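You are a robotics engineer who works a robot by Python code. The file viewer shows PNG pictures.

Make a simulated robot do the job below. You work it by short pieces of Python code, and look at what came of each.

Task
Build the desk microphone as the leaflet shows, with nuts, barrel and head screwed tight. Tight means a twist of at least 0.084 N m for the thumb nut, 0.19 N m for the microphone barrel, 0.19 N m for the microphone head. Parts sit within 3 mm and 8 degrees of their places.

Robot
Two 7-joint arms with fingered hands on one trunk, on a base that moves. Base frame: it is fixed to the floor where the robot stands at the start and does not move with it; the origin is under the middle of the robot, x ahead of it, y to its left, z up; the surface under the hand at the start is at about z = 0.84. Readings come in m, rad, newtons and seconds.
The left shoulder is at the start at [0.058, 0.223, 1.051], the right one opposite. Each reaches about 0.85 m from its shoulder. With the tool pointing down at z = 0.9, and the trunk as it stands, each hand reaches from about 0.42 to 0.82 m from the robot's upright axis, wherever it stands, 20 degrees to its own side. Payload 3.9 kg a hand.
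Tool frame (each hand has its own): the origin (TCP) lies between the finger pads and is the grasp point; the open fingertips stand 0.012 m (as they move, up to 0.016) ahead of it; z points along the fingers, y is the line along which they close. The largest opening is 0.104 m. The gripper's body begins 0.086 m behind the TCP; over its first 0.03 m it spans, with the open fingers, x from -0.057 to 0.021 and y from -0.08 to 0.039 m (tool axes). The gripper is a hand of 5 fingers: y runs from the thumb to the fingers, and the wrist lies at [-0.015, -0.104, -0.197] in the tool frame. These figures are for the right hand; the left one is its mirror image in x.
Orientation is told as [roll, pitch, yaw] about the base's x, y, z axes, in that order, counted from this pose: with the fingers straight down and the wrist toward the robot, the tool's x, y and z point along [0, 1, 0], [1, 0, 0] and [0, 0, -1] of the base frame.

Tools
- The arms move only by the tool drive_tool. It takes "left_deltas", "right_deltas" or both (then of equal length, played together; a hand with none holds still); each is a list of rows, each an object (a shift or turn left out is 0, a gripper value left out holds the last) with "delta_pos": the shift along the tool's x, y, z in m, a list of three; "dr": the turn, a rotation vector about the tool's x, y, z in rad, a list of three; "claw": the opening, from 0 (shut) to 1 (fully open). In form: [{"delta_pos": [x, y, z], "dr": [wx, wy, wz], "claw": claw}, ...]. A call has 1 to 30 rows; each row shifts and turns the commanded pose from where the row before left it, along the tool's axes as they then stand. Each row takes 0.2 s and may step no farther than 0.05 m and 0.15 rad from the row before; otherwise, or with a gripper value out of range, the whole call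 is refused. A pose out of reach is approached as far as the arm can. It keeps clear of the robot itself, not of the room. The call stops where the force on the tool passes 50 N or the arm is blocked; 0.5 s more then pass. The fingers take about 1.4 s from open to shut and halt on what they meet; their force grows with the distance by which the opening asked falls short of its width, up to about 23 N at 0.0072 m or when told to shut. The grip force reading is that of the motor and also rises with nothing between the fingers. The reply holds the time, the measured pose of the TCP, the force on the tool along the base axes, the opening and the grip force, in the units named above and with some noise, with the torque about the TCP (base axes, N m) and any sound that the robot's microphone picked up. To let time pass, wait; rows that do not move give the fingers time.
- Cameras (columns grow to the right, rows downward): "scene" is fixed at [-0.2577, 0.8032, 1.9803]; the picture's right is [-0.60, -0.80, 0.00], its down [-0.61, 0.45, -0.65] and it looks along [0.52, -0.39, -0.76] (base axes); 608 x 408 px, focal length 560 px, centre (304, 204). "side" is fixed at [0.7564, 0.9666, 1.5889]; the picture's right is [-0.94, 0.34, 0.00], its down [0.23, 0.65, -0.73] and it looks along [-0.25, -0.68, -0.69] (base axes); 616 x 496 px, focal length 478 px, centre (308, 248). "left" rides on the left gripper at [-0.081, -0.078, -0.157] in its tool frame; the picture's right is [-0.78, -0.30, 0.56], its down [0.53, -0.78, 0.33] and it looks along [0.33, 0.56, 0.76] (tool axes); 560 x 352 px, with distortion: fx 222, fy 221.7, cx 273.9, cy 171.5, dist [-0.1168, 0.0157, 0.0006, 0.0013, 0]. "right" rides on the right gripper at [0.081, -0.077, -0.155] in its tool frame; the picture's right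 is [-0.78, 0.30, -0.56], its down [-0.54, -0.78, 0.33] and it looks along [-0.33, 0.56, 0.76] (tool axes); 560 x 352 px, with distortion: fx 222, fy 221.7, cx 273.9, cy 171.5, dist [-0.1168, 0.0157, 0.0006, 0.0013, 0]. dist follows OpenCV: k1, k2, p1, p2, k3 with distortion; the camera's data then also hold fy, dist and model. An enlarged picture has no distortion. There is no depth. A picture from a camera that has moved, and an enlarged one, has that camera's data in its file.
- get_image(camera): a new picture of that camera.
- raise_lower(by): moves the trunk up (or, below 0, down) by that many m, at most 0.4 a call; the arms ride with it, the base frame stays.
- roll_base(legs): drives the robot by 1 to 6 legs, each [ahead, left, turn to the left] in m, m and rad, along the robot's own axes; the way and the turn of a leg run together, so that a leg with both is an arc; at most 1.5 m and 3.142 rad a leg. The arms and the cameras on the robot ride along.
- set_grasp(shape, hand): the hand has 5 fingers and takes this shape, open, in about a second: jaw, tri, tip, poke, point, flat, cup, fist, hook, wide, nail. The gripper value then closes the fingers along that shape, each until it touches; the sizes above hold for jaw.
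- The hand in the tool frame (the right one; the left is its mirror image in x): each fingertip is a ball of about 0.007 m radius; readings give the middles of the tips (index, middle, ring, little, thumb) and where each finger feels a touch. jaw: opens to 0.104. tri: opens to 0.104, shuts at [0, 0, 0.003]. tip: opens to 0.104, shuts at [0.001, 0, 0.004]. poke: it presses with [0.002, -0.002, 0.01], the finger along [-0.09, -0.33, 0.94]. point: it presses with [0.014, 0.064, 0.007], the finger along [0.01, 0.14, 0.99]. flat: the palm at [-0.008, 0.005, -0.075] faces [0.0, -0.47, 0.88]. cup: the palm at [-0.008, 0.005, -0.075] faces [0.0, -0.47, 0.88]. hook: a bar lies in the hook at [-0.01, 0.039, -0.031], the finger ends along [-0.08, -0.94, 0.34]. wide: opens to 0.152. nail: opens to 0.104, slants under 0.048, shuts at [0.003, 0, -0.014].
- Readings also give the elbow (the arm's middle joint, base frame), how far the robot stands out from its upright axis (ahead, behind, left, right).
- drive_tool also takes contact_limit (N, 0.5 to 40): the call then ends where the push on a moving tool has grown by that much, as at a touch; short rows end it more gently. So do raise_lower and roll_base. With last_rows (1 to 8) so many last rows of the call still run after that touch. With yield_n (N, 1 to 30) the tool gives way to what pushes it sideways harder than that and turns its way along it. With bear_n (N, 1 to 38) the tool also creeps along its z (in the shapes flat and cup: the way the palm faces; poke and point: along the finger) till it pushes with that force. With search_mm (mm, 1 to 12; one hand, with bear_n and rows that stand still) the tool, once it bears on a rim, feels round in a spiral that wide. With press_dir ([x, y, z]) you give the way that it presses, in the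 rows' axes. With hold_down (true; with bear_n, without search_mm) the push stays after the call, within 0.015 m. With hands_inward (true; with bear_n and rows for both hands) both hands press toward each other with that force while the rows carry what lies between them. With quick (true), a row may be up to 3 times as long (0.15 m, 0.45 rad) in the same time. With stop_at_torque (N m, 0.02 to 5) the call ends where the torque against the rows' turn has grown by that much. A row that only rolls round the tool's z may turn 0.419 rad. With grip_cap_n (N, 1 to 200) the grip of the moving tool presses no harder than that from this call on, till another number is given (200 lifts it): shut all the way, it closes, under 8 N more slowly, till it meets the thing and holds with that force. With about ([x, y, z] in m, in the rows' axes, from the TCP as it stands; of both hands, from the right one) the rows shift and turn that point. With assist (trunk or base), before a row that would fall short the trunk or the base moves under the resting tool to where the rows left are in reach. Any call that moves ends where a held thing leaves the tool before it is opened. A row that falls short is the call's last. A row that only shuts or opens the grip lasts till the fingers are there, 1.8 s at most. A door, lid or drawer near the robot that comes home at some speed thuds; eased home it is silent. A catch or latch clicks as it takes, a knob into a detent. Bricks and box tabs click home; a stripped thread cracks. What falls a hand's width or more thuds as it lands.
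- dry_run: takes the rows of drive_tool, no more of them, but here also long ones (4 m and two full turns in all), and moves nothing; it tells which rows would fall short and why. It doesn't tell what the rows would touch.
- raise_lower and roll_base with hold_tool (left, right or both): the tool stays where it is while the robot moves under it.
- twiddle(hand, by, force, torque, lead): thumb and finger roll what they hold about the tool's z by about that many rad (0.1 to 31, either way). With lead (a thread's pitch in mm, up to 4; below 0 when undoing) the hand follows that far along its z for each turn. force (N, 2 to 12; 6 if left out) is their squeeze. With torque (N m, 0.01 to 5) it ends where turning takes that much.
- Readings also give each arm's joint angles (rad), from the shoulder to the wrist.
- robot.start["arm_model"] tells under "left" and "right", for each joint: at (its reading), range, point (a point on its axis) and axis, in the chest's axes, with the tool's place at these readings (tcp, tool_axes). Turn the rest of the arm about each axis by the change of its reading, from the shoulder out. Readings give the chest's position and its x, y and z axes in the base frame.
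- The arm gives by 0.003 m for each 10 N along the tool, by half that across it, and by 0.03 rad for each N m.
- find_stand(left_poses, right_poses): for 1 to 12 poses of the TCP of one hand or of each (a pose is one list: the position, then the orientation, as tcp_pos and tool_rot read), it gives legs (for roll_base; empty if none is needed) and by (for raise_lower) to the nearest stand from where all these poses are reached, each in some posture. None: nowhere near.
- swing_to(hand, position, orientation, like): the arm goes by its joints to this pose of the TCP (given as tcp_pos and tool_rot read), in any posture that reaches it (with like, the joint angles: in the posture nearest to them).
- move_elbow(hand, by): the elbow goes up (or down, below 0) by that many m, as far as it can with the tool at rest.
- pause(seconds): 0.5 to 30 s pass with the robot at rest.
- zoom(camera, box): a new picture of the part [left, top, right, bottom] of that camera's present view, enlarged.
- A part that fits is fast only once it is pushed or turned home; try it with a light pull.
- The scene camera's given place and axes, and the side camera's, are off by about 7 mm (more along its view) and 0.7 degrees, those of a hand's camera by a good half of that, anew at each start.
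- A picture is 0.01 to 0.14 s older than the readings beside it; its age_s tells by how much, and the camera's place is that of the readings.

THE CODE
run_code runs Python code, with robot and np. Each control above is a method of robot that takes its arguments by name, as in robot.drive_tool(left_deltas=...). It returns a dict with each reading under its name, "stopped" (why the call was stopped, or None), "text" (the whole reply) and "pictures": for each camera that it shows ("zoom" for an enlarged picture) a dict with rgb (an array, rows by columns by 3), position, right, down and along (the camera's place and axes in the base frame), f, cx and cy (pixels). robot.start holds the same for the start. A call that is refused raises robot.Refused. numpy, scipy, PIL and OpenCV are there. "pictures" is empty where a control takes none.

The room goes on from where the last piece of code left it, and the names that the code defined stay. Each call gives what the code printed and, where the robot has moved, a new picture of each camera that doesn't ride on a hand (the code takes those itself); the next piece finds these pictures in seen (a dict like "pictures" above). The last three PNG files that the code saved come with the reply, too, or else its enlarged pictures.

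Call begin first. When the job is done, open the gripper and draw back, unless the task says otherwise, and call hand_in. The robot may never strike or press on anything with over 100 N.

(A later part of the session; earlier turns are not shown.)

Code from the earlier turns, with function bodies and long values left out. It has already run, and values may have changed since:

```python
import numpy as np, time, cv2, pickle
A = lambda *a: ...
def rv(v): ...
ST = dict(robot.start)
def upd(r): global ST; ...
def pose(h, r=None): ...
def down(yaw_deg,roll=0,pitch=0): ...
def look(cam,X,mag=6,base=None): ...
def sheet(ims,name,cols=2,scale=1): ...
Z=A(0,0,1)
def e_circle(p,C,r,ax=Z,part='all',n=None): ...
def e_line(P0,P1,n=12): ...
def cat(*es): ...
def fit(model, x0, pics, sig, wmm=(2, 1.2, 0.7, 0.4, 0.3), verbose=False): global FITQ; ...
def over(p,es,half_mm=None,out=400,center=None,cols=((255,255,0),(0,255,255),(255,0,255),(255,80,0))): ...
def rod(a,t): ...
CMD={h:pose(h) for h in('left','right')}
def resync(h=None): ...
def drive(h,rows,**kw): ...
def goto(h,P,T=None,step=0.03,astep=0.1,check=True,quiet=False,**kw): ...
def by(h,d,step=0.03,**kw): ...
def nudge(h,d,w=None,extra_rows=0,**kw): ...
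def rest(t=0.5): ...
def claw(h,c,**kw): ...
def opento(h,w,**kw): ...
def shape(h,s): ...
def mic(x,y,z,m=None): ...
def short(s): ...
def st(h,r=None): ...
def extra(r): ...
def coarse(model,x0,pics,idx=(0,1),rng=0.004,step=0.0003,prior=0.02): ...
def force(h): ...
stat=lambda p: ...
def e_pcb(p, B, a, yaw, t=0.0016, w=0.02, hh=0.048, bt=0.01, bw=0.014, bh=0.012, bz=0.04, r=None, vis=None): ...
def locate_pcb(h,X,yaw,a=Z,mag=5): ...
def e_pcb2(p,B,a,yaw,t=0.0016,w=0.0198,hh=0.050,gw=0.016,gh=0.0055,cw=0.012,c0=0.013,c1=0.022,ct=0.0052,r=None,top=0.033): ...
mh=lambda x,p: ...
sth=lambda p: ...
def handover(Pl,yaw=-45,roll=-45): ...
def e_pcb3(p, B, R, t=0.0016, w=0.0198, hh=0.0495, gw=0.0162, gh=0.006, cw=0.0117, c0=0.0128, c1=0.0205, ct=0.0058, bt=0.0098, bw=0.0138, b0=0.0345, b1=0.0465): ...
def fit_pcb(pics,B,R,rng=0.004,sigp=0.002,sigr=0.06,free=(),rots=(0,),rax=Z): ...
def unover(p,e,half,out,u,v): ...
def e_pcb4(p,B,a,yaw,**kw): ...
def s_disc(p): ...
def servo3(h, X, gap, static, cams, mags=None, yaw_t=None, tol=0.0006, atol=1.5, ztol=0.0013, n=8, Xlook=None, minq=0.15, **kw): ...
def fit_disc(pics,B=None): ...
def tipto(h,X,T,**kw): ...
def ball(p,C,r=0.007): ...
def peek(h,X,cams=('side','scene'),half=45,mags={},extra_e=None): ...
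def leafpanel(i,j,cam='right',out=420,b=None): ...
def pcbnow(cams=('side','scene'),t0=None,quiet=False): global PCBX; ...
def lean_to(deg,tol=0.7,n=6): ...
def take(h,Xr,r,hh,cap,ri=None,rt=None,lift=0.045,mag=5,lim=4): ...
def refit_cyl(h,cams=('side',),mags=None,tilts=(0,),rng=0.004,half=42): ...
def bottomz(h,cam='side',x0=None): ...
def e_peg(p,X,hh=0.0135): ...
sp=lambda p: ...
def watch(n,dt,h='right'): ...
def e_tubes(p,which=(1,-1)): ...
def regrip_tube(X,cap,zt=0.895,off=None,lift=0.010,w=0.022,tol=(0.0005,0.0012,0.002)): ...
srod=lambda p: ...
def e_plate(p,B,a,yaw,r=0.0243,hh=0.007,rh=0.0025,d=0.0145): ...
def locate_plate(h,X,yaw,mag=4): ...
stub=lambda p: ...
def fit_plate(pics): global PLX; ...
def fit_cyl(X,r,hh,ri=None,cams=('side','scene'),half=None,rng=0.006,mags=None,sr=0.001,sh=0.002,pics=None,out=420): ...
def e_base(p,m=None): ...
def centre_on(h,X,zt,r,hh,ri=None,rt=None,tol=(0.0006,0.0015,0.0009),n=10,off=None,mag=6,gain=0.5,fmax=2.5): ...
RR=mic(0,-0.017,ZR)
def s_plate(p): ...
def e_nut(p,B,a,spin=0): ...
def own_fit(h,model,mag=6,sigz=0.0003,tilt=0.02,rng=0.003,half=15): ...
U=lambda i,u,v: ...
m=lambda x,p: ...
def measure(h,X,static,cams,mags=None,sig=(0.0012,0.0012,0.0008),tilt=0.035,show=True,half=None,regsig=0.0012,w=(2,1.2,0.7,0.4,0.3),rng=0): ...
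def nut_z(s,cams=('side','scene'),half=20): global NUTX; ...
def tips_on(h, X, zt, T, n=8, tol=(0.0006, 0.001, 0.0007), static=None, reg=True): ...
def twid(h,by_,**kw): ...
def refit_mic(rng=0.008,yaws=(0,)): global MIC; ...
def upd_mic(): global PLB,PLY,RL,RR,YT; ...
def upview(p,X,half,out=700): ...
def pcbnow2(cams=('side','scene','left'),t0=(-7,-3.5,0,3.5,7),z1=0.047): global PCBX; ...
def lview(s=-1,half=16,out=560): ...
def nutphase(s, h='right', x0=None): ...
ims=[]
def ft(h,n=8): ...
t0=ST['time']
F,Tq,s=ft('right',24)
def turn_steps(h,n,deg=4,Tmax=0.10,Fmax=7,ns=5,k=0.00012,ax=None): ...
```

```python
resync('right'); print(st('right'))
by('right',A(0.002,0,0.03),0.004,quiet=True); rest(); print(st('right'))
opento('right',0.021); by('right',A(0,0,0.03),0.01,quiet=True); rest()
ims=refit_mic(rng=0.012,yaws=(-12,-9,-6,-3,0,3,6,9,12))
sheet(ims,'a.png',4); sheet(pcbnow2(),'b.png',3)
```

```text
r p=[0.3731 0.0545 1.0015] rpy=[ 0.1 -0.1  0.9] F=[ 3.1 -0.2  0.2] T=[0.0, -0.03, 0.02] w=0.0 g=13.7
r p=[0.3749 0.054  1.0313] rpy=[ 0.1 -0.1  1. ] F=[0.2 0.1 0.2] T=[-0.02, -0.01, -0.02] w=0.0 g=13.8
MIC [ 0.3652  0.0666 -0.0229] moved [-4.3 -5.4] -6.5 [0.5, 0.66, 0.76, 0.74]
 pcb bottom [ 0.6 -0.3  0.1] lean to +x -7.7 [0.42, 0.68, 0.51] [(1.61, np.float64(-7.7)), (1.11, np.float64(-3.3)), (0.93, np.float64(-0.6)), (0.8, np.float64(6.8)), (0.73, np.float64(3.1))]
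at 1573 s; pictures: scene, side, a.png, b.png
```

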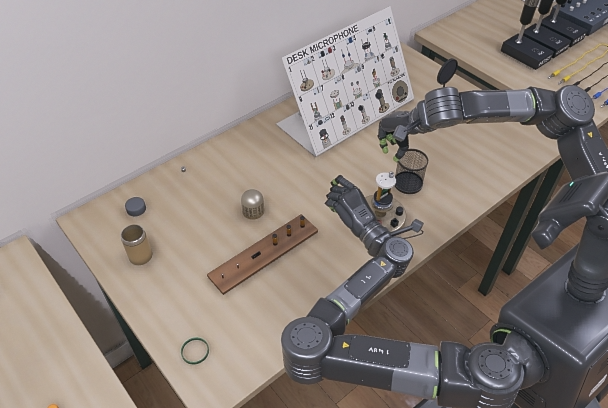

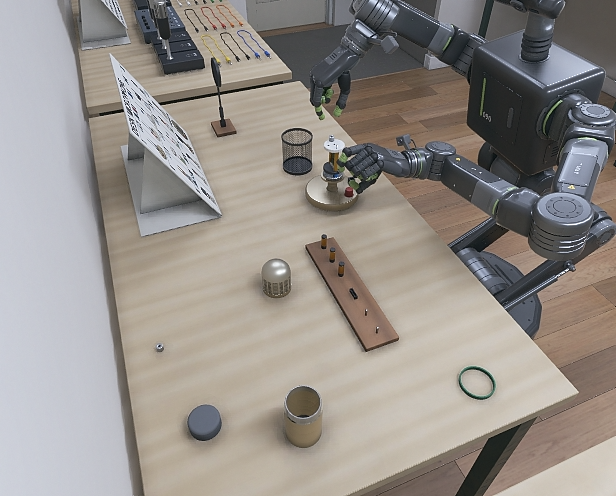

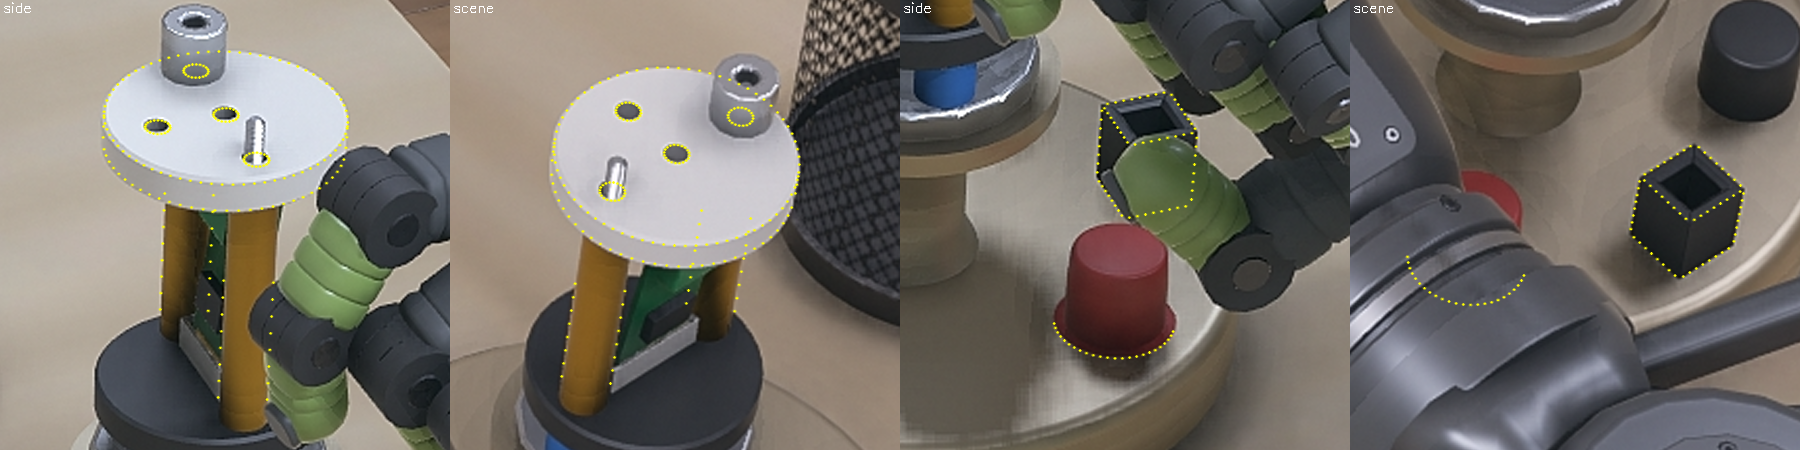

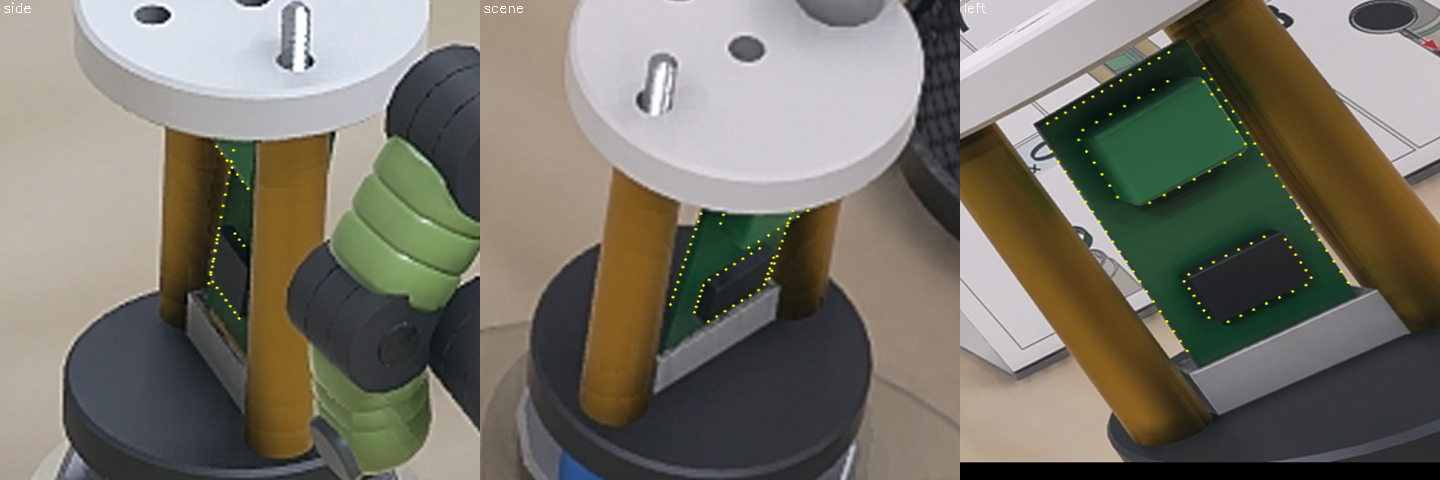

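```python
shape('right','nail'); opento('right',0.021); rest(); print(np.array(ST['right_fingertips']))
T=down(5)
goto('right',A(RR[0],RR[1],1.005),T,step=0.012,quiet=True); rest()
goto('right',A(RR[0]+0.0003,RR[1]-0.001,0.9845),T,step=0.002,quiet=True,contact_limit=2); rest(); print(st('right'),ST.get('right_touch'))
sheet([lview(half=22)]+peek('right',RR,('side','scene','right'),half=34,mags={'right':4}),'a.png',2)
```

```text
[[ 0.0038  0.017  -0.0125]
 [-0.0087 -0.004  -0.0469]
 [-0.0245 -0.0069 -0.0551]
 [-0.0362 -0.008  -0.0623]
 [ 0.0028 -0.0196 -0.0147]]
r p=[0.3658 0.0483 0.9846] rpy=[ 0.2 -0.1  4.8] F=[-0.3  0.1 -0.1] T=[0.04, 0.04, -0.02] w=0.0202 g=0.1 None
at 1582 s; pictures: scene, side, a.png
```

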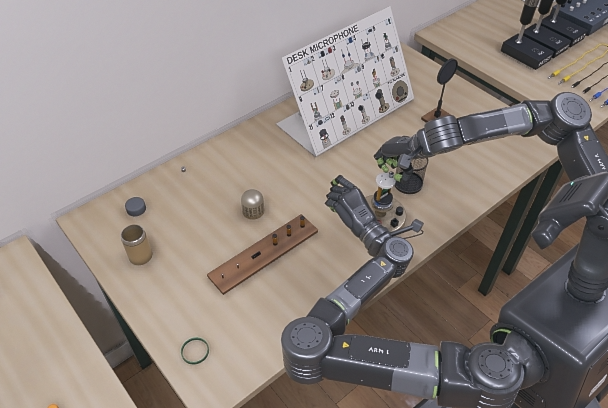

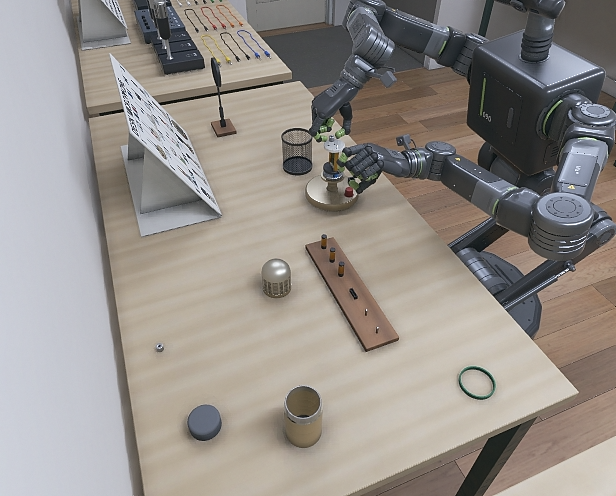

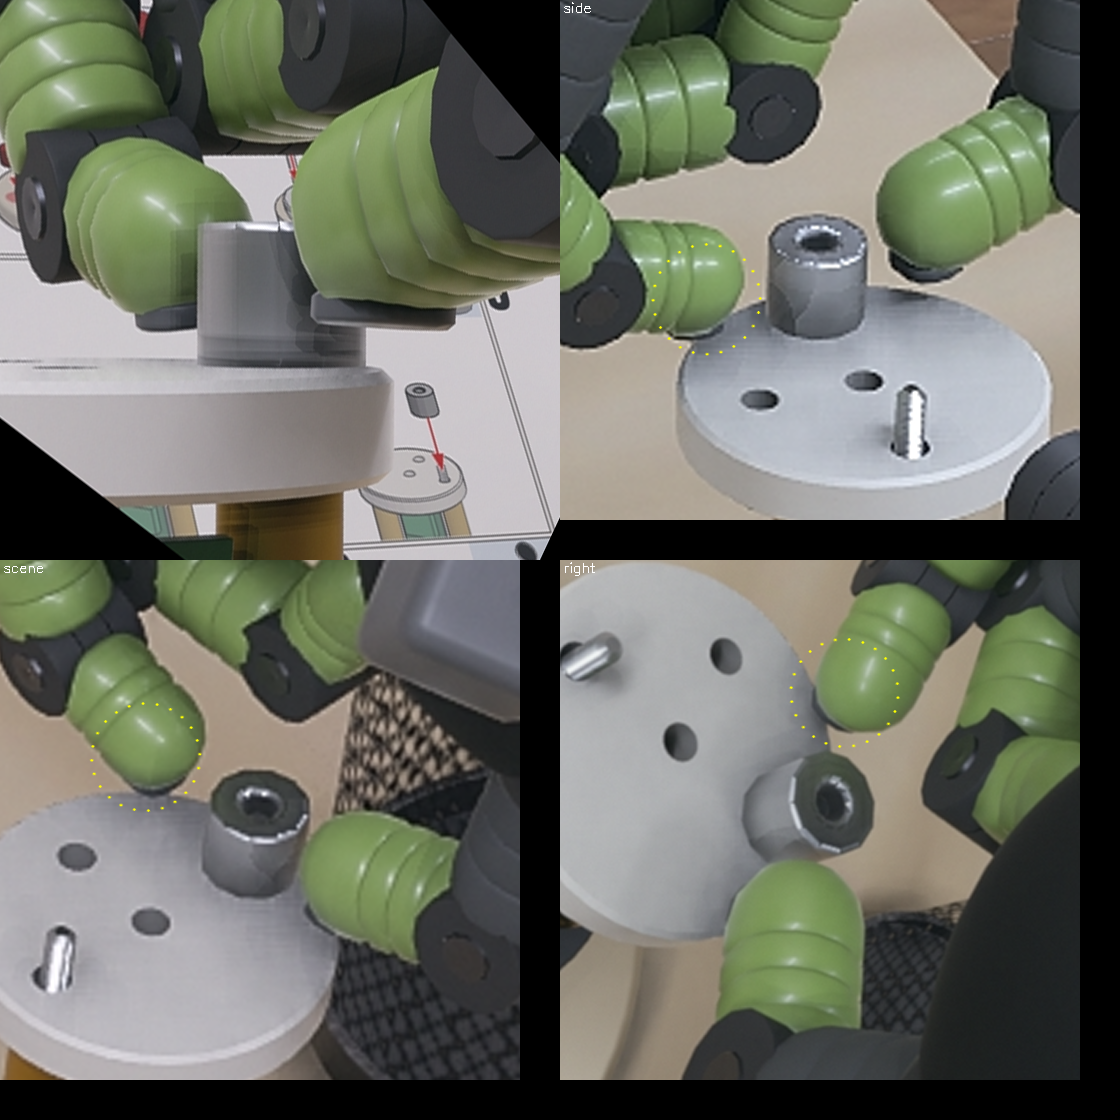

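```python
def tch(h): 
    t=ST.get(h+'_touch') or [None]*5; return [None if a is None else (np.array(a)*1000).round(1).tolist() for a in t]
def null(h,thr=0.8,k=0.00025,n=5,z=True):
    for i in range(n):
        F=force(h).copy()
        if not z: F[2]=0
        if np.linalg.norm(F)<thr: break
        nudge(h,np.clip(F*k,-0.0007,0.0007),extra_rows=2)
    return force(h)
nudge('right',A(-0.0006,-0.0007,-0.0018)); rest(); print(st('right'),tch('right'))
ims=[lview(half=20,out=520),nutphase(-1)]
claw('right',0,grip_cap_n=4); rest(); print(st('right'),tch('right'))
null('right'); print(st('right'),tch('right'),np.array(ST['right_fingertips'])[[0,4]])
sheet(ims+[lview(half=20,out=520)]+peek('right',RR,('right',),half=24,mags={'right':5}),'a.png',2)
```

```text
r p=[0.3651 0.047  0.9837] rpy=[ 0.2 -0.1  4.8] F=[-0.2  0.1  0.4] T=[-0.01, 0.0, -0.01] w=0.0202 g=0.0 [None, None, None, None, None]
 phase 4.1 0.6
r p=[0.3653 0.047  0.9836] rpy=[ 0.2 -0.1  4.8] F=[ 1.6 -0.8  0. ] T=[-0.02, 0.08, 0.01] w=0.0089 g=3.6 [[4.0, 6.3, -13.9], None, None, None, [2.0, -7.6, -14.6]]
r p=[0.3656 0.0469 0.984 ] rpy=[0.2 0.  4.8] F=[ 0.3  0.  -0.2] T=[-0.02, 0.01, 0.02] w=0.0087 g=3.8 [[4.3, 5.1, -14.1], None, None, None, [2.0, -7.4, -15.1]] [[ 0.0029  0.0102 -0.0137]
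 [ 0.0033 -0.0127 -0.0144]]
at 1586 s; pictures: scene, side, a.png
```

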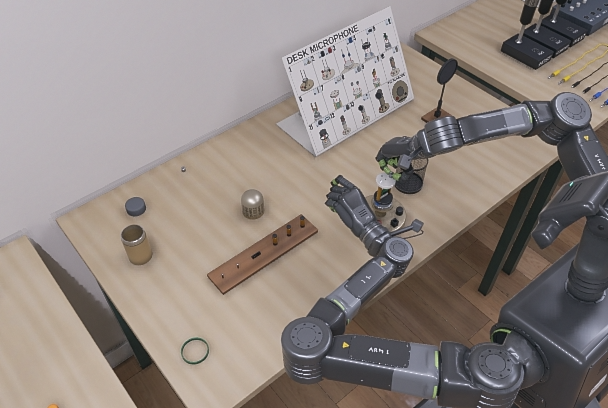

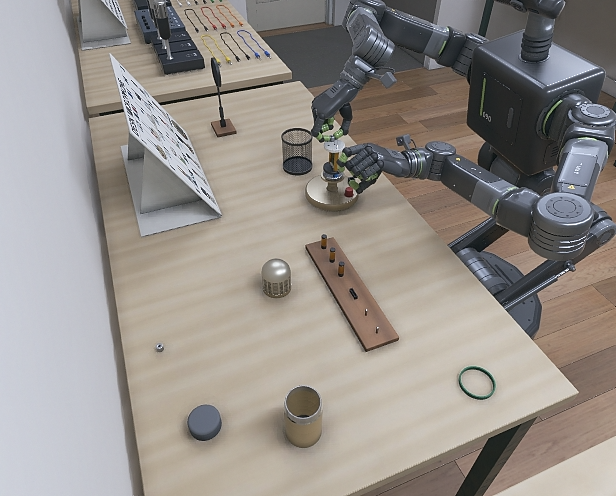

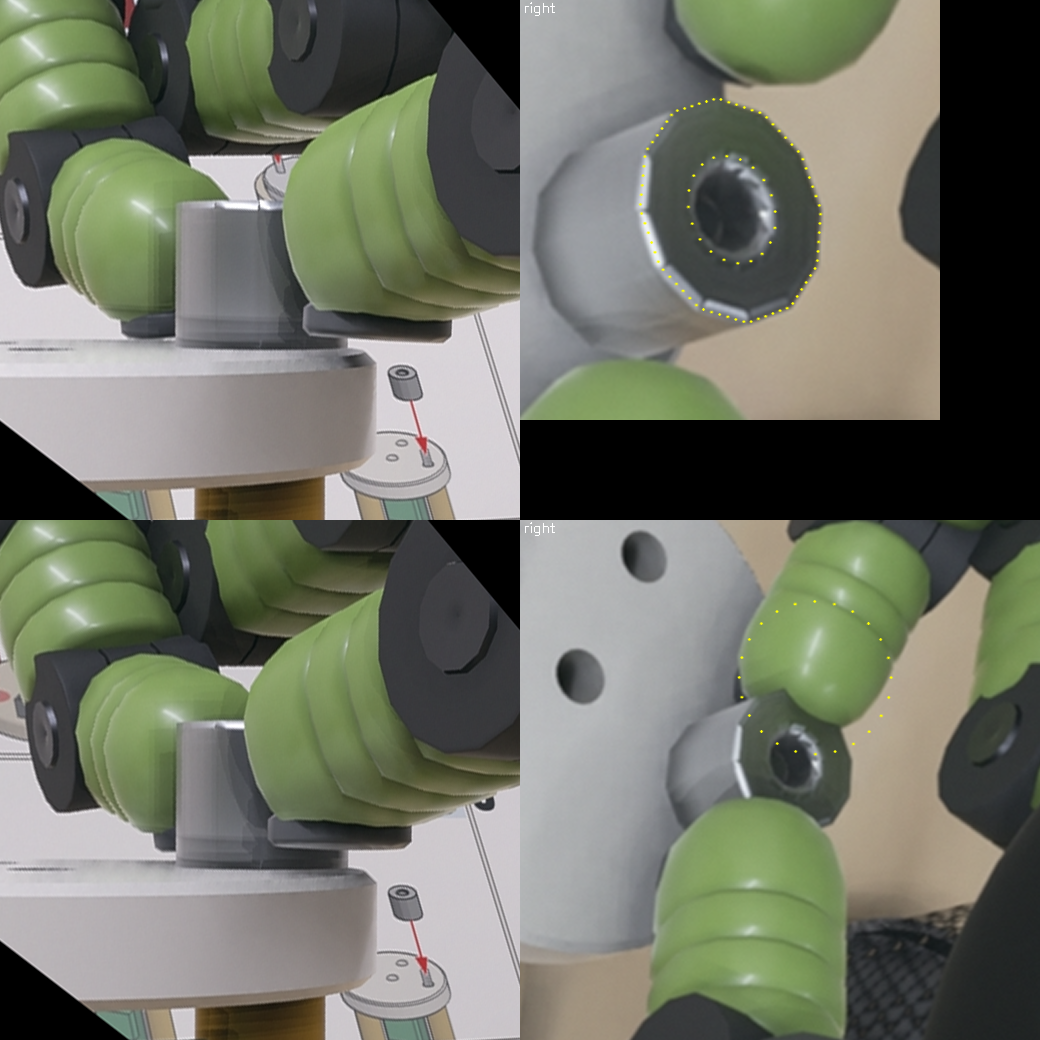

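```python
def turn_steps(h,n,deg=4,Tmax=0.10,Fmax=4,ns=4,k=0.00018,ax=A(0.003,-0.001,0),wmin=0.003,bias=A(0,0,0),quiet=False):
    out=[]
    for i in range(n):
        F=force(h)-bias; lat=np.clip(F*k,-0.0005,0.0005); lat[np.abs(F)<0.7]=0
        c=CMD[h][1]@ax; w=A(0,0,-np.radians(deg)); d=c-rv(w)@c
        r=nudge(h,lat+d,w)
        if r['stopped']: print(short(r['stopped'])); break
        F,Tq,s=ft(h,ns); Tz=Tq[2]-np.cross(c,F)[2]
        if not quiet: print(f"yaw {np.degrees(ST[h+'_tool_rot'][2]):.1f} Tz {Tz:.3f} F {F.round(1)} w {ST[h+'_grip_width']} g {ST[h+'_finger_force']}",[a for a in tch(h) if a],extra(r))
        out.append(Tz)
        if Tz>Tmax or np.linalg.norm((F-bias)[:2])>Fmax or ST[h+'_grip_width']<wmin: break
    return out
nudge('right',A(0,0,-0.0007),extra_rows=2)
claw('right',0,grip_cap_n=8); rest(); print(st('right'),tch('right'))
o=turn_steps('right',5)
sheet([lview(half=20,out=520)]+peek('right',RR,('right',),half=24,mags={'right':5}),'a.png',2)
```

```text
r p=[0.3659 0.0465 0.9837] rpy=[ 0.2 -0.1  4.8] F=[ 1.4 -0.7 -0.4] T=[0.0, 0.03, -0.02] w=0.0076 g=8.0 [[2.6, 5.1, -11.0], None, None, None, [1.6, -7.0, -15.3]]
yaw 0.7 Tz 0.014 F [2.7 0.8 0.4] w 0.0076 g 8.3 [[2.3, 5.5, -11.7], [2.0, -6.6, -15.5]] 
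yaw -3.2 Tz 0.005 F [ 1.1 -1.2  2.8] w 0.0076 g 7.1 [[2.0, 4.6, -9.9], [1.7, -6.9, -14.6]] 
yaw -7.0 Tz -0.004 F [ 0.5 -0.9  2.5] w 0.0076 g 8.0 [[0.7, 5.2, -9.2], [2.0, -7.3, -14.8]] 
yaw -11.1 Tz 0.013 F [ 1.1 -1.2  1. ] w 0.0075 g 7.9 [[1.6, 5.1, -11.2], [2.2, -6.8, -15.0]] 
yaw -15.1 Tz 0.015 F [-1.7 -0.2  0.5] w 0.0075 g 7.6 [[2.3, 3.7, -11.0], [1.0, -7.6, -14.1]]
at 1597 s; pictures: scene, side, a.png
```

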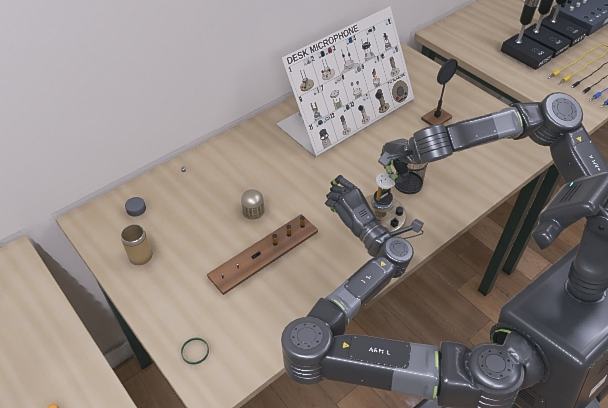

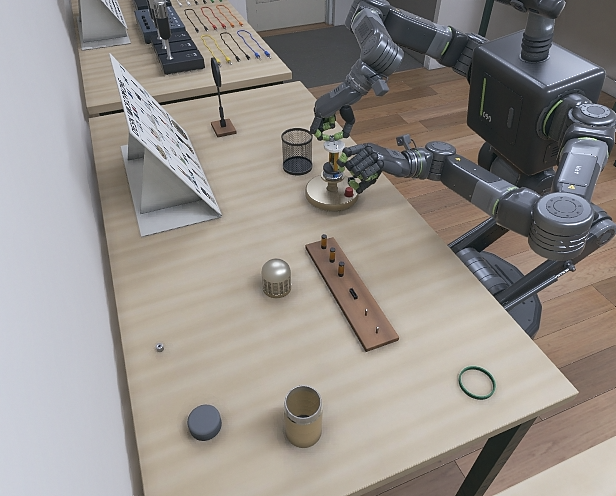

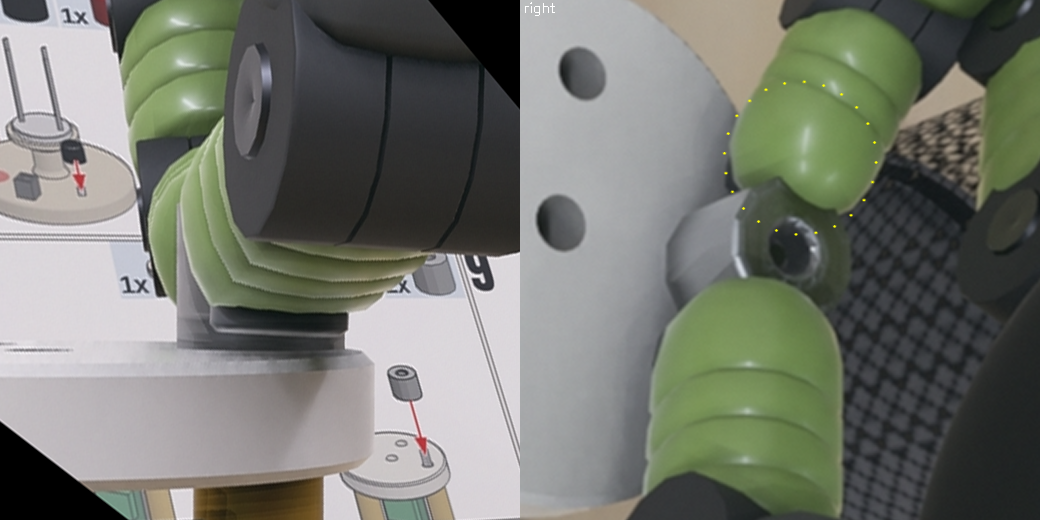

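```python
HEARD=[]
def upd(r):
    global ST
    if 'left_tcp_pos' in r: ST = {k:v for k,v in r.items() if k!='pictures'}
    for l in r.get('text','').split('\n'):
        if 'heard' in l or 'sound' in l: HEARD.append((r.get('time'),l)); print('   !!',r.get('time'),l)
    return r
o=turn_steps('right',6)
sheet([lview(half=20,out=520)]+peek('right',RR,('right',),half=24,mags={'right':5}),'a.png',2)
```

```text
yaw -18.9 Tz 0.014 F [ 0.4 -1.3  0.1] w 0.0069 g 8.5 [[1.9, 4.6, -11.0], [3.6, -8.1, -15.5]] 
yaw -22.9 Tz -0.005 F [ 0.1 -1.3 -0.5] w 0.0069 g 8.4 [[1.8, 4.5, -10.7], [2.8, -7.8, -14.7]] 
yaw -27.0 Tz 0.011 F [-0.4  0.9 -0.3] w 0.0065 g 7.6 [[3.1, 3.8, -10.9], [3.8, -7.9, -14.2]] 
yaw -31.1 Tz 0.022 F [-2.4  0.4 -0.3] w 0.0065 g 8.0 [[3.6, 4.3, -11.1], [2.9, -8.0, -13.6]] 
yaw -35.0 Tz 0.015 F [-0.4  2.4  0.2] w 0.0065 g 8.1 [[2.3, 4.0, -11.0], [2.5, -8.0, -15.2]] 
yaw -39.0 Tz 0.023 F [1.5 1.3 0. ] w 0.0064 g 8.2 [[1.5, 4.3, -10.6], [2.1, -8.1, -15.6]]
at 1608 s; pictures: scene, side, a.png
```

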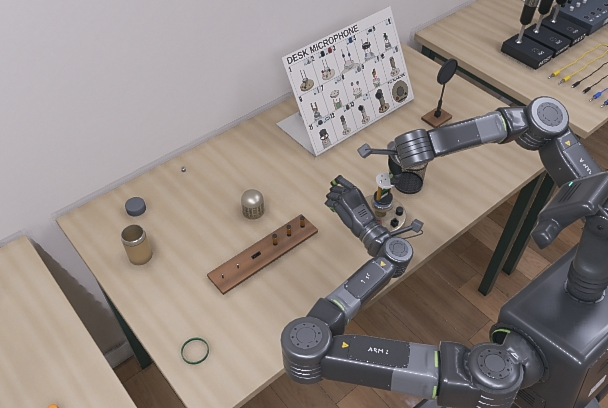

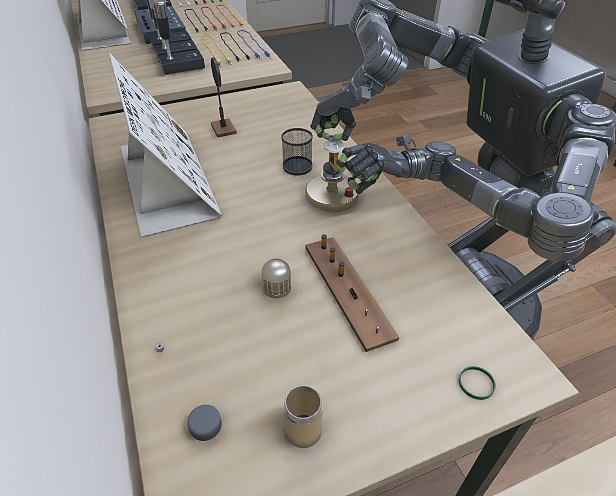

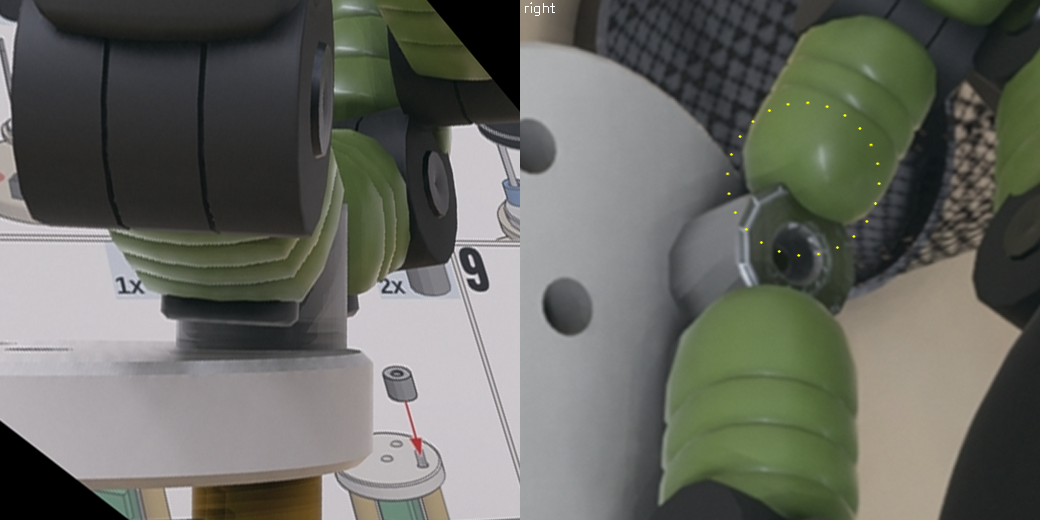

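```python
NOFF=A(0.0031,-0.0011,0)
def nut_read(h,s):
    # the nut's top in the frame of the hand's readings, and the phase of its corners
    X=mic(0,0.017*s,0.9889+0.0108); p=look(h,X,6)
    def m(x,p):
        t=x[3]+np.arange(13)*np.pi/6; V=X+x[:3]+0.0065*np.c_[np.cos(t),np.sin(t),0*t]
        return cat(*[e_line(V[i],V[i+1],6) for i in range(12)],e_circle(p,X+x[:3],0.0031,n=20),e_circle(p,X+x[:3]-Z*0.0108,0.0064,part='near',n=24))
    best=None
    for ph in np.radians([0,10,20]):
        x=coarse(m,A(0,0,0.0006,ph),[p],rng=0.0035,step=0.00025); x=fit(m,x,[p],[0.0005,0.0005,0.0001,0.1],(0.5,0.3,0.2))
        if best is None or FITQ[0]>best[0]: best=(FITQ[0],x)
    q,x=best; return X+x[:3],round(np.degrees(x[3])%30,1),q,over(p,[m(x,p)],16,420)
def nut_grip(h,s,yaw,cap,zt=0.9838):
    sg=A(1,1,1) if h=='right' else A(-1,1,1); off=NOFF*sg
    opento(h,0.021); X=mic(0,0.017*s,0); T=down(yaw); resync(h)
    P=CMD[h][0]; goto(h,A(P[0],P[1],max(P[2],zt+0.003)),None,step=0.002,quiet=True)
    goto(h,A(X[0],X[1],zt+0.003)-T@off,T,step=0.004,astep=0.12,quiet=True,contact_limit=3); log=[]
    for k in range(8):
        rest(); Xn,ph,q,im=nut_read(h,s); P,Tm=pose(h); e=A(Xn[0],Xn[1],zt+0.0008)-(P+Tm@off); et=Tm.T@e; log.append((et*1000).round(1).tolist())
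        if q<0.3: sheet([im],'a.png'); raise RuntimeError('nut not found')
        if (np.abs(et)<(0.0006,0.001,0.0013)).all() or k==7: break
        nudge(h,e*0.5)
    print(' phase',ph,q,log)
    claw(h,0,grip_cap_n=2); rest(); null(h,z=False)
    return im
im=nut_grip('right',-1,45,8); print(st('right'),tch('right'))
sheet([im,lview(half=20,out=520)]+peek('right',RR,('right',),half=24,mags={'right':5}),'a.png',3)
```

```text
 phase 27.4 0.71 [[-1.1, 2.6, 1.2], [0.5, -0.8, 0.6]]
r p=[0.3689 0.0501 0.9851] rpy=[ 0.5 -0.1 44.8] F=[0.  0.2 0.1] T=[0.02, 0.04, 0.02] w=0.0089 g=1.6 [[2.6, 2.7, -12.9], None, None, None, [3.8, -10.7, -13.6]]
at 1618 s; pictures: scene, side, a.png
```

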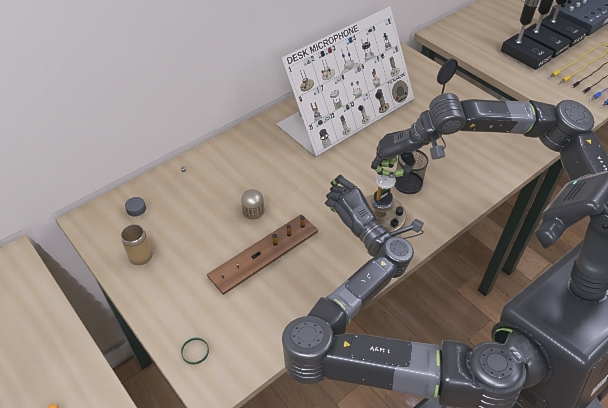

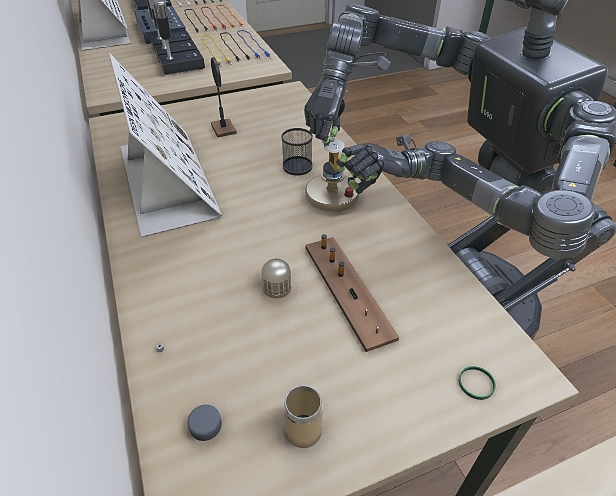

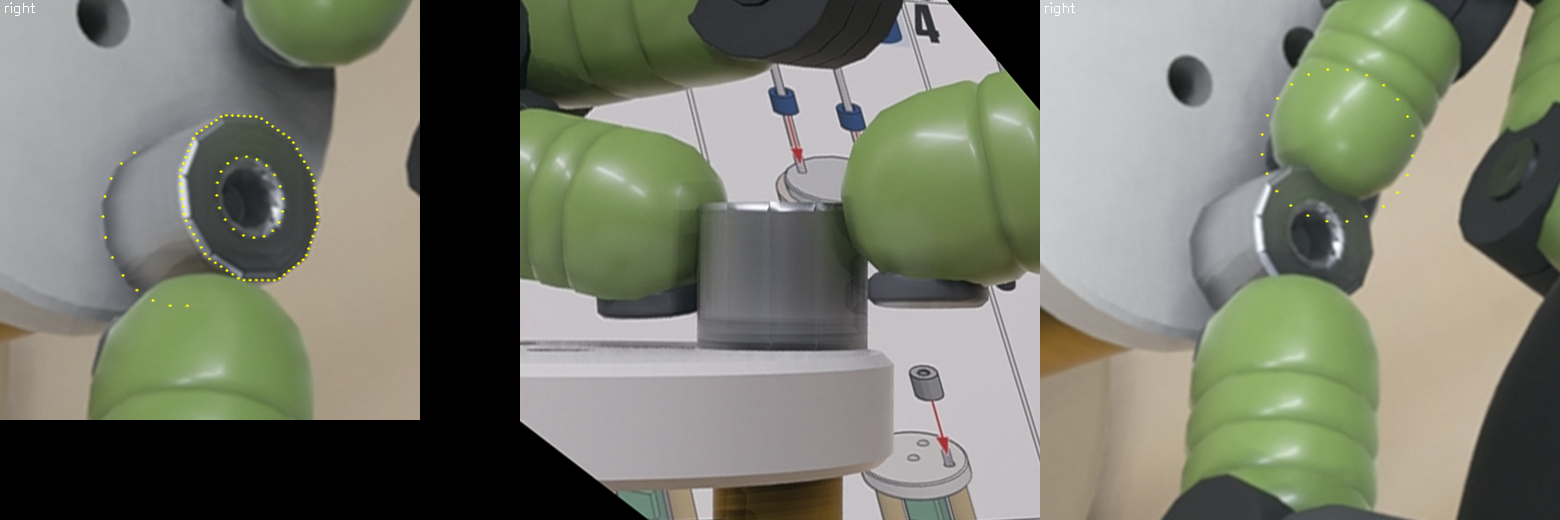

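```python
def nut_T(yaw): return down(yaw)@rod(A(1,0,0),np.radians(-2.5))
def nut_grip(h,s,yaw,zt=0.9825):
    sg=A(1,1,1) if h=='right' else A(-1,1,1); off=A(0.0031,-0.0014,-0.014)*sg
    opento(h,0.0195); X=mic(0,0.017*s,0); T=nut_T(yaw); resync(h); zc=zt+0.014
    P=CMD[h][0]; goto(h,A(P[0],P[1],max(P[2],zt+0.003)),None,step=0.002,quiet=True)
    goto(h,A(X[0],X[1],zc+0.003)-T@off,T,step=0.004,astep=0.12,quiet=True,contact_limit=3); log=[]
    for k in range(8):
        rest(); Xn,ph,q,im=nut_read(h,s); P,Tm=pose(h); e=A(Xn[0],Xn[1],zc+0.0015)-(P+Tm@off); et=Tm.T@e; log.append((et*1000).round(1).tolist())
        if q<0.3: sheet([im],'a.png'); raise RuntimeError('nut not found')
        if (np.abs(et)<(0.0006,0.001,0.0015)).all() or k==7: break
        nudge(h,e*0.5)
    print(' phase',ph,q,log)
    opento(h,0.0145)
    r=drive(h,[{}]*8,bear_n=1.5); print(st(h),tch(h))
    claw(h,0,grip_cap_n=2.5); rest(); null(h,z=False); print(st(h),tch(h))
    return im
im=nut_grip('right',-1,45)
sheet([im,lview(half=20,out=520)]+peek('right',RR,('right',),half=24,mags={'right':5}),'a.png',3)
```

```text
phase 24.8 0.59 [[-0.8, 3.0, 0.4], [1.1, 0.3, 0.2], [1.1, 0.0, 0.2], [-0.5, 1.7, -0.0], [1.9, -0.8, 0.6], [1.6, -0.7, 0.4], [0.2, -0.0, 0.6]]
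r p=[0.3678 0.05   0.9814] rpy=[-0.1 -2.6 45.3] F=[-0.5 -0.7  0.4] T=[0.0, 0.01, -0.01] w=0.0147 g=0.0 [None, None, None, None, [2.5, -8.3, -12.0]]
r p=[0.3672 0.0497 0.98  ] rpy=[-0.1 -2.6 45.3] F=[-0.6 -0.3  0.9] T=[0.0, 0.03, 0.0] w=0.0096 g=2.5 [[3.9, 3.7, -12.9], None, None, None, [3.4, -8.8, -15.6]]
at 1631 s; pictures: scene, side, a.png
```

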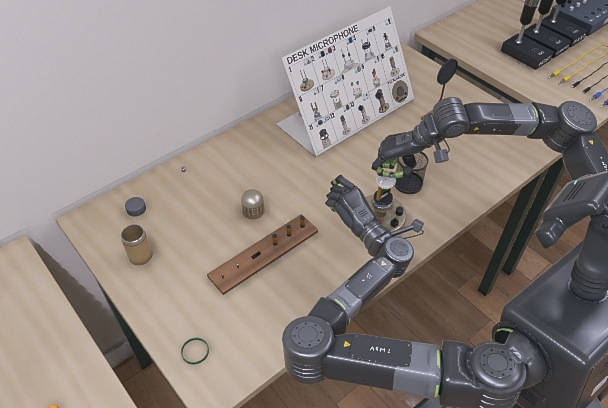

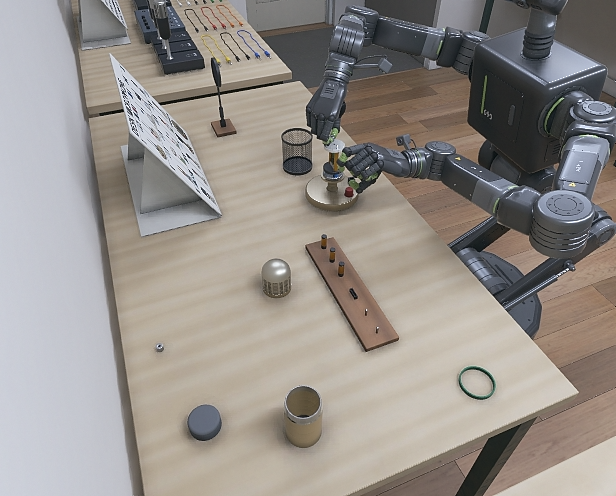

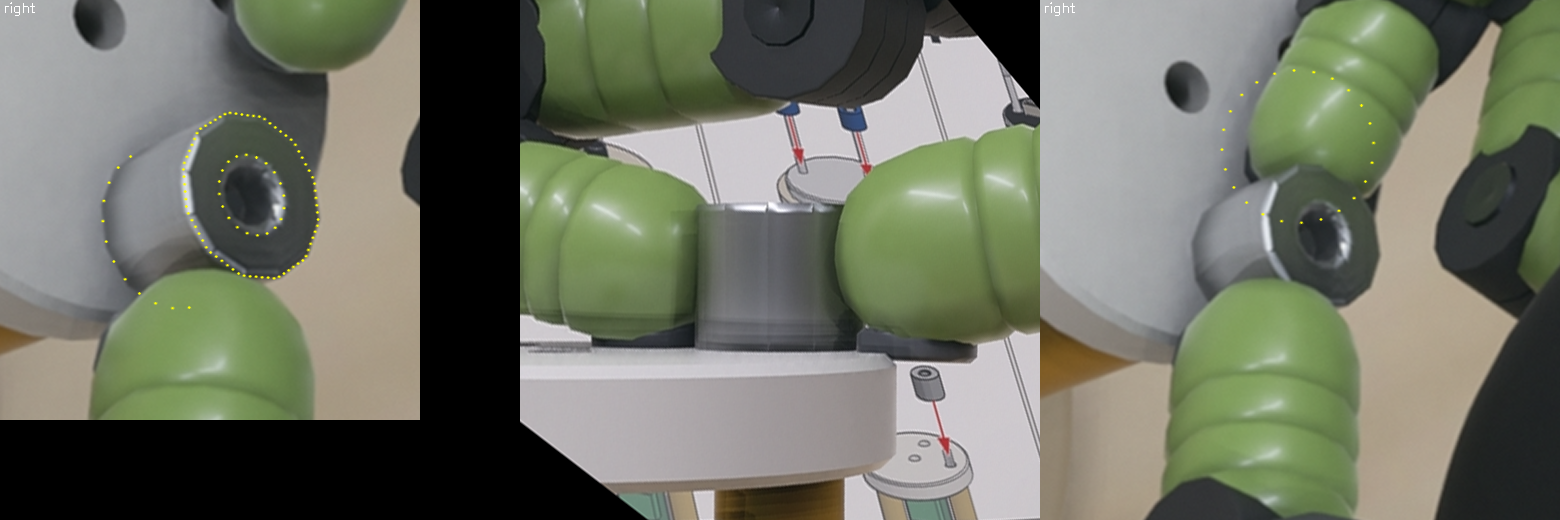

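```python
nudge('right',A(0,0,0.0003)); claw('right',0,grip_cap_n=9); rest(); null('right',z=False); print(st('right'),tch('right'))
o=turn_steps('right',14,deg=6,ax=A(0.0035,-0.002,-0.014),bias=A(0,0,0.3))
sheet([lview(half=20,out=520)]+peek('right',RR,('right',),half=24,mags={'right':5}),'a.png',2)
```

```text
r p=[0.3671 0.0497 0.9804] rpy=[-0.2 -2.7 45.3] F=[-0.  -0.1  2.7] T=[0.0, -0.02, -0.01] w=0.0069 g=9.4 [[1.7, 4.1, -10.1], None, None, None, [1.9, -8.1, -13.3]]
yaw 39.1 Tz 0.015 F [ 0.3 -0.7  1.1] w 0.0068 g 9.3 [[2.0, 3.8, -10.4], [2.2, -7.9, -13.3]] 
yaw 33.3 Tz 0.031 F [ 1.3 -0.6  0.5] w 0.0069 g 8.8 [[2.5, 3.5, -10.1], [3.1, -7.7, -14.1]] 
yaw 27.4 Tz 0.015 F [-2.2  0.3  0.5] w 0.0068 g 8.7 [[1.8, 3.9, -10.3], [3.6, -8.1, -12.8]] 
yaw 21.3 Tz 0.046 F [-0.1 -0.5  0.4] w 0.0066 g 9.3 [[1.9, 3.7, -10.3], [2.5, -9.3, -13.2]] 
yaw 15.4 Tz 0.022 F [2.9 1.4 0.6] w 0.0066 g 9.4 [[2.0, 4.1, -9.6], [3.0, -7.6, -14.2]] 
yaw 9.3 Tz 0.034 F [-2.1 -0.   0.1] w 0.0066 g 9.0 [[2.2, 4.2, -10.0], [3.0, -7.8, -12.6]] 
yaw 3.4 Tz 0.026 F [ 1.1 -0.6  0.8] w 0.0066 g 9.3 [[2.3, 4.0, -10.3], [2.7, -7.7, -13.8]] 
yaw -2.7 Tz 0.017 F [0.7 1.7 0.5] w 0.0066 g 9.6 [[1.6, 4.5, -10.0], [4.0, -7.8, -12.7]] 
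yaw -8.7 Tz 0.028 F [ 0.6 -0.7  0.5] w 0.0065 g 8.9 [[3.0, 3.8, -9.4], [3.0, -9.9, -12.6]] 
yaw -14.6 Tz 0.007 F [ 0.2 -1.7  1. ] w 0.0062 g 9.3 [[2.2, 4.1, -10.1], [2.7, -9.3, -12.6]] 
yaw -20.8 Tz 0.045 F [ 1.1 -1.4  0.8] w 0.006 g 9.1 [[2.3, 4.1, -9.9], [3.5, -8.8, -11.7]] 
yaw -26.4 Tz 0.031 F [ 1.3 -1.4  0.6] w 0.006 g 8.4 [[2.5, 3.9, -10.1], [2.6, -8.3, -12.1]] 
yaw -32.5 Tz 0.035 F [ 1.  -1.9  1. ] w 0.0058 g 9.1 [[3.6, 3.9, -10.2], [4.3, -8.7, -13.7]] 
yaw -38.6 Tz 0.039 F [ 0.6 -2.3  1.1] w 0.0057 g 9.1 [[2.8, 3.8, -10.1], [4.5, -8.9, -13.4]]
at 1660 s; pictures: scene, side, a.png
```

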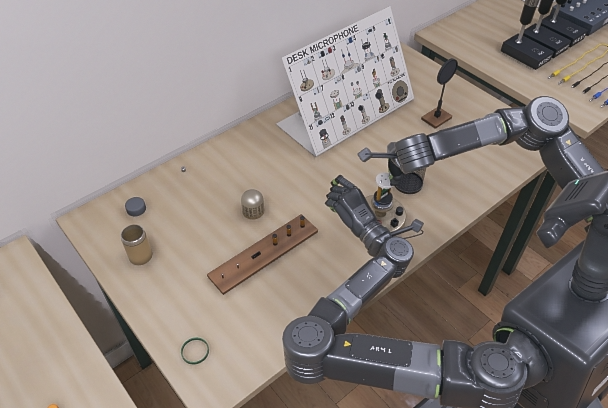

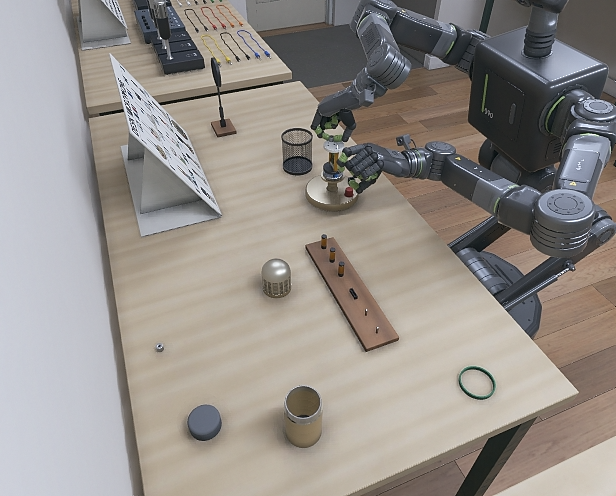

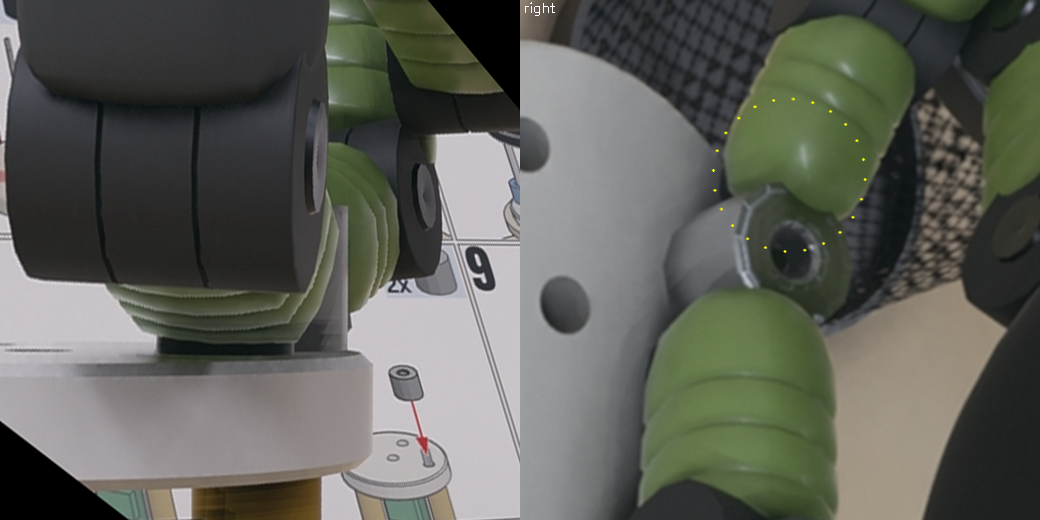

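```python
def nut_pass(h,s,cap,deg=7,n=13,Tmax=0.10,yaw=45,ns=4):
    im=nut_grip(h,s,yaw)
    nudge(h,A(0,0,0.0005)); claw(h,0,grip_cap_n=cap); rest(); null(h,z=False); print(st(h),tch(h))
    return im,turn_steps(h,n,deg=deg,ax=A(0.0035,-0.002,-0.014),bias=A(0,0,0.3),Tmax=Tmax,ns=ns,wmin=0.002)
im,o=nut_pass('right',-1,12)
sheet([im,lview(half=20,out=520)]+peek('right',RR,('right',),half=24,mags={'right':5}),'a.png',3)
```

```text
phase 7.9 0.42 [[2.2, 2.2, 1.2], [1.5, 0.4, -0.8], [-1.1, 0.9, -0.6], [0.0, -0.3, 0.2]]
r p=[0.3687 0.0493 0.9793] rpy=[ 0.1 -2.3 44.8] F=[ 0.2 -0.   0.2] T=[0.0, -0.01, 0.02] w=0.015 g=0.1 [[7.1, 9.5, -7.2], None, None, None, [3.7, -8.0, -9.9]]
r p=[0.3688 0.0488 0.9791] rpy=[ 0.1 -2.3 44.8] F=[-0.6 -0.   0.7] T=[0.0, -0.01, 0.0] w=0.0103 g=2.7 [[3.7, 5.6, -12.0], None, None, None, [4.0, -6.4, -15.6]]
r p=[0.3679 0.0491 0.9804] rpy=[ 0.2 -2.3 44.8] F=[-0.3  0.1  0.5] T=[0.01, -0.03, 0.0] w=0.0075 g=12.4 [[2.8, 5.3, -10.7], None, None, None, [4.0, -7.6, -12.7]]
yaw 37.9 Tz 0.040 F [-2.6  0.3  1.3] w 0.0067 g 12.6 [[3.1, 5.0, -8.1], [4.9, -8.2, -8.5]] 
yaw 30.9 Tz 0.043 F [-2.8  0.3  0.1] w 0.0065 g 11.8 [[2.6, 4.9, -7.8], [5.0, -7.8, -8.2]] 
yaw 24.1 Tz 0.027 F [-1.  -0.4  0.3] w 0.0065 g 11.8 [[4.7, 5.1, -8.2], [4.7, -7.9, -8.2]] 
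yaw 16.8 Tz 0.058 F [ 0.2 -0.7  2.4] w 0.0069 g 11.6 [[3.9, 4.6, -7.9], [4.7, -8.0, -8.0]] 
yaw 10.1 Tz 0.027 F [-0.2 -2.1  0.7] w 0.0071 g 11.4 [[4.6, 5.4, -8.2], [4.0, -7.9, -8.4]] 
yaw 3.0 Tz 0.007 F [-1.2 -2.3  0.3] w 0.0069 g 11.8 [[7.2, 5.2, -7.5], [3.3, -7.8, -8.8]] 
yaw -4.2 Tz 0.051 F [-1.7 -3.9  2.8] w 0.0066 g 12.0 [[7.0, 3.8, -7.5], [5.2, -8.4, -8.2]]
at 1692 s; pictures: scene, side, a.png
```

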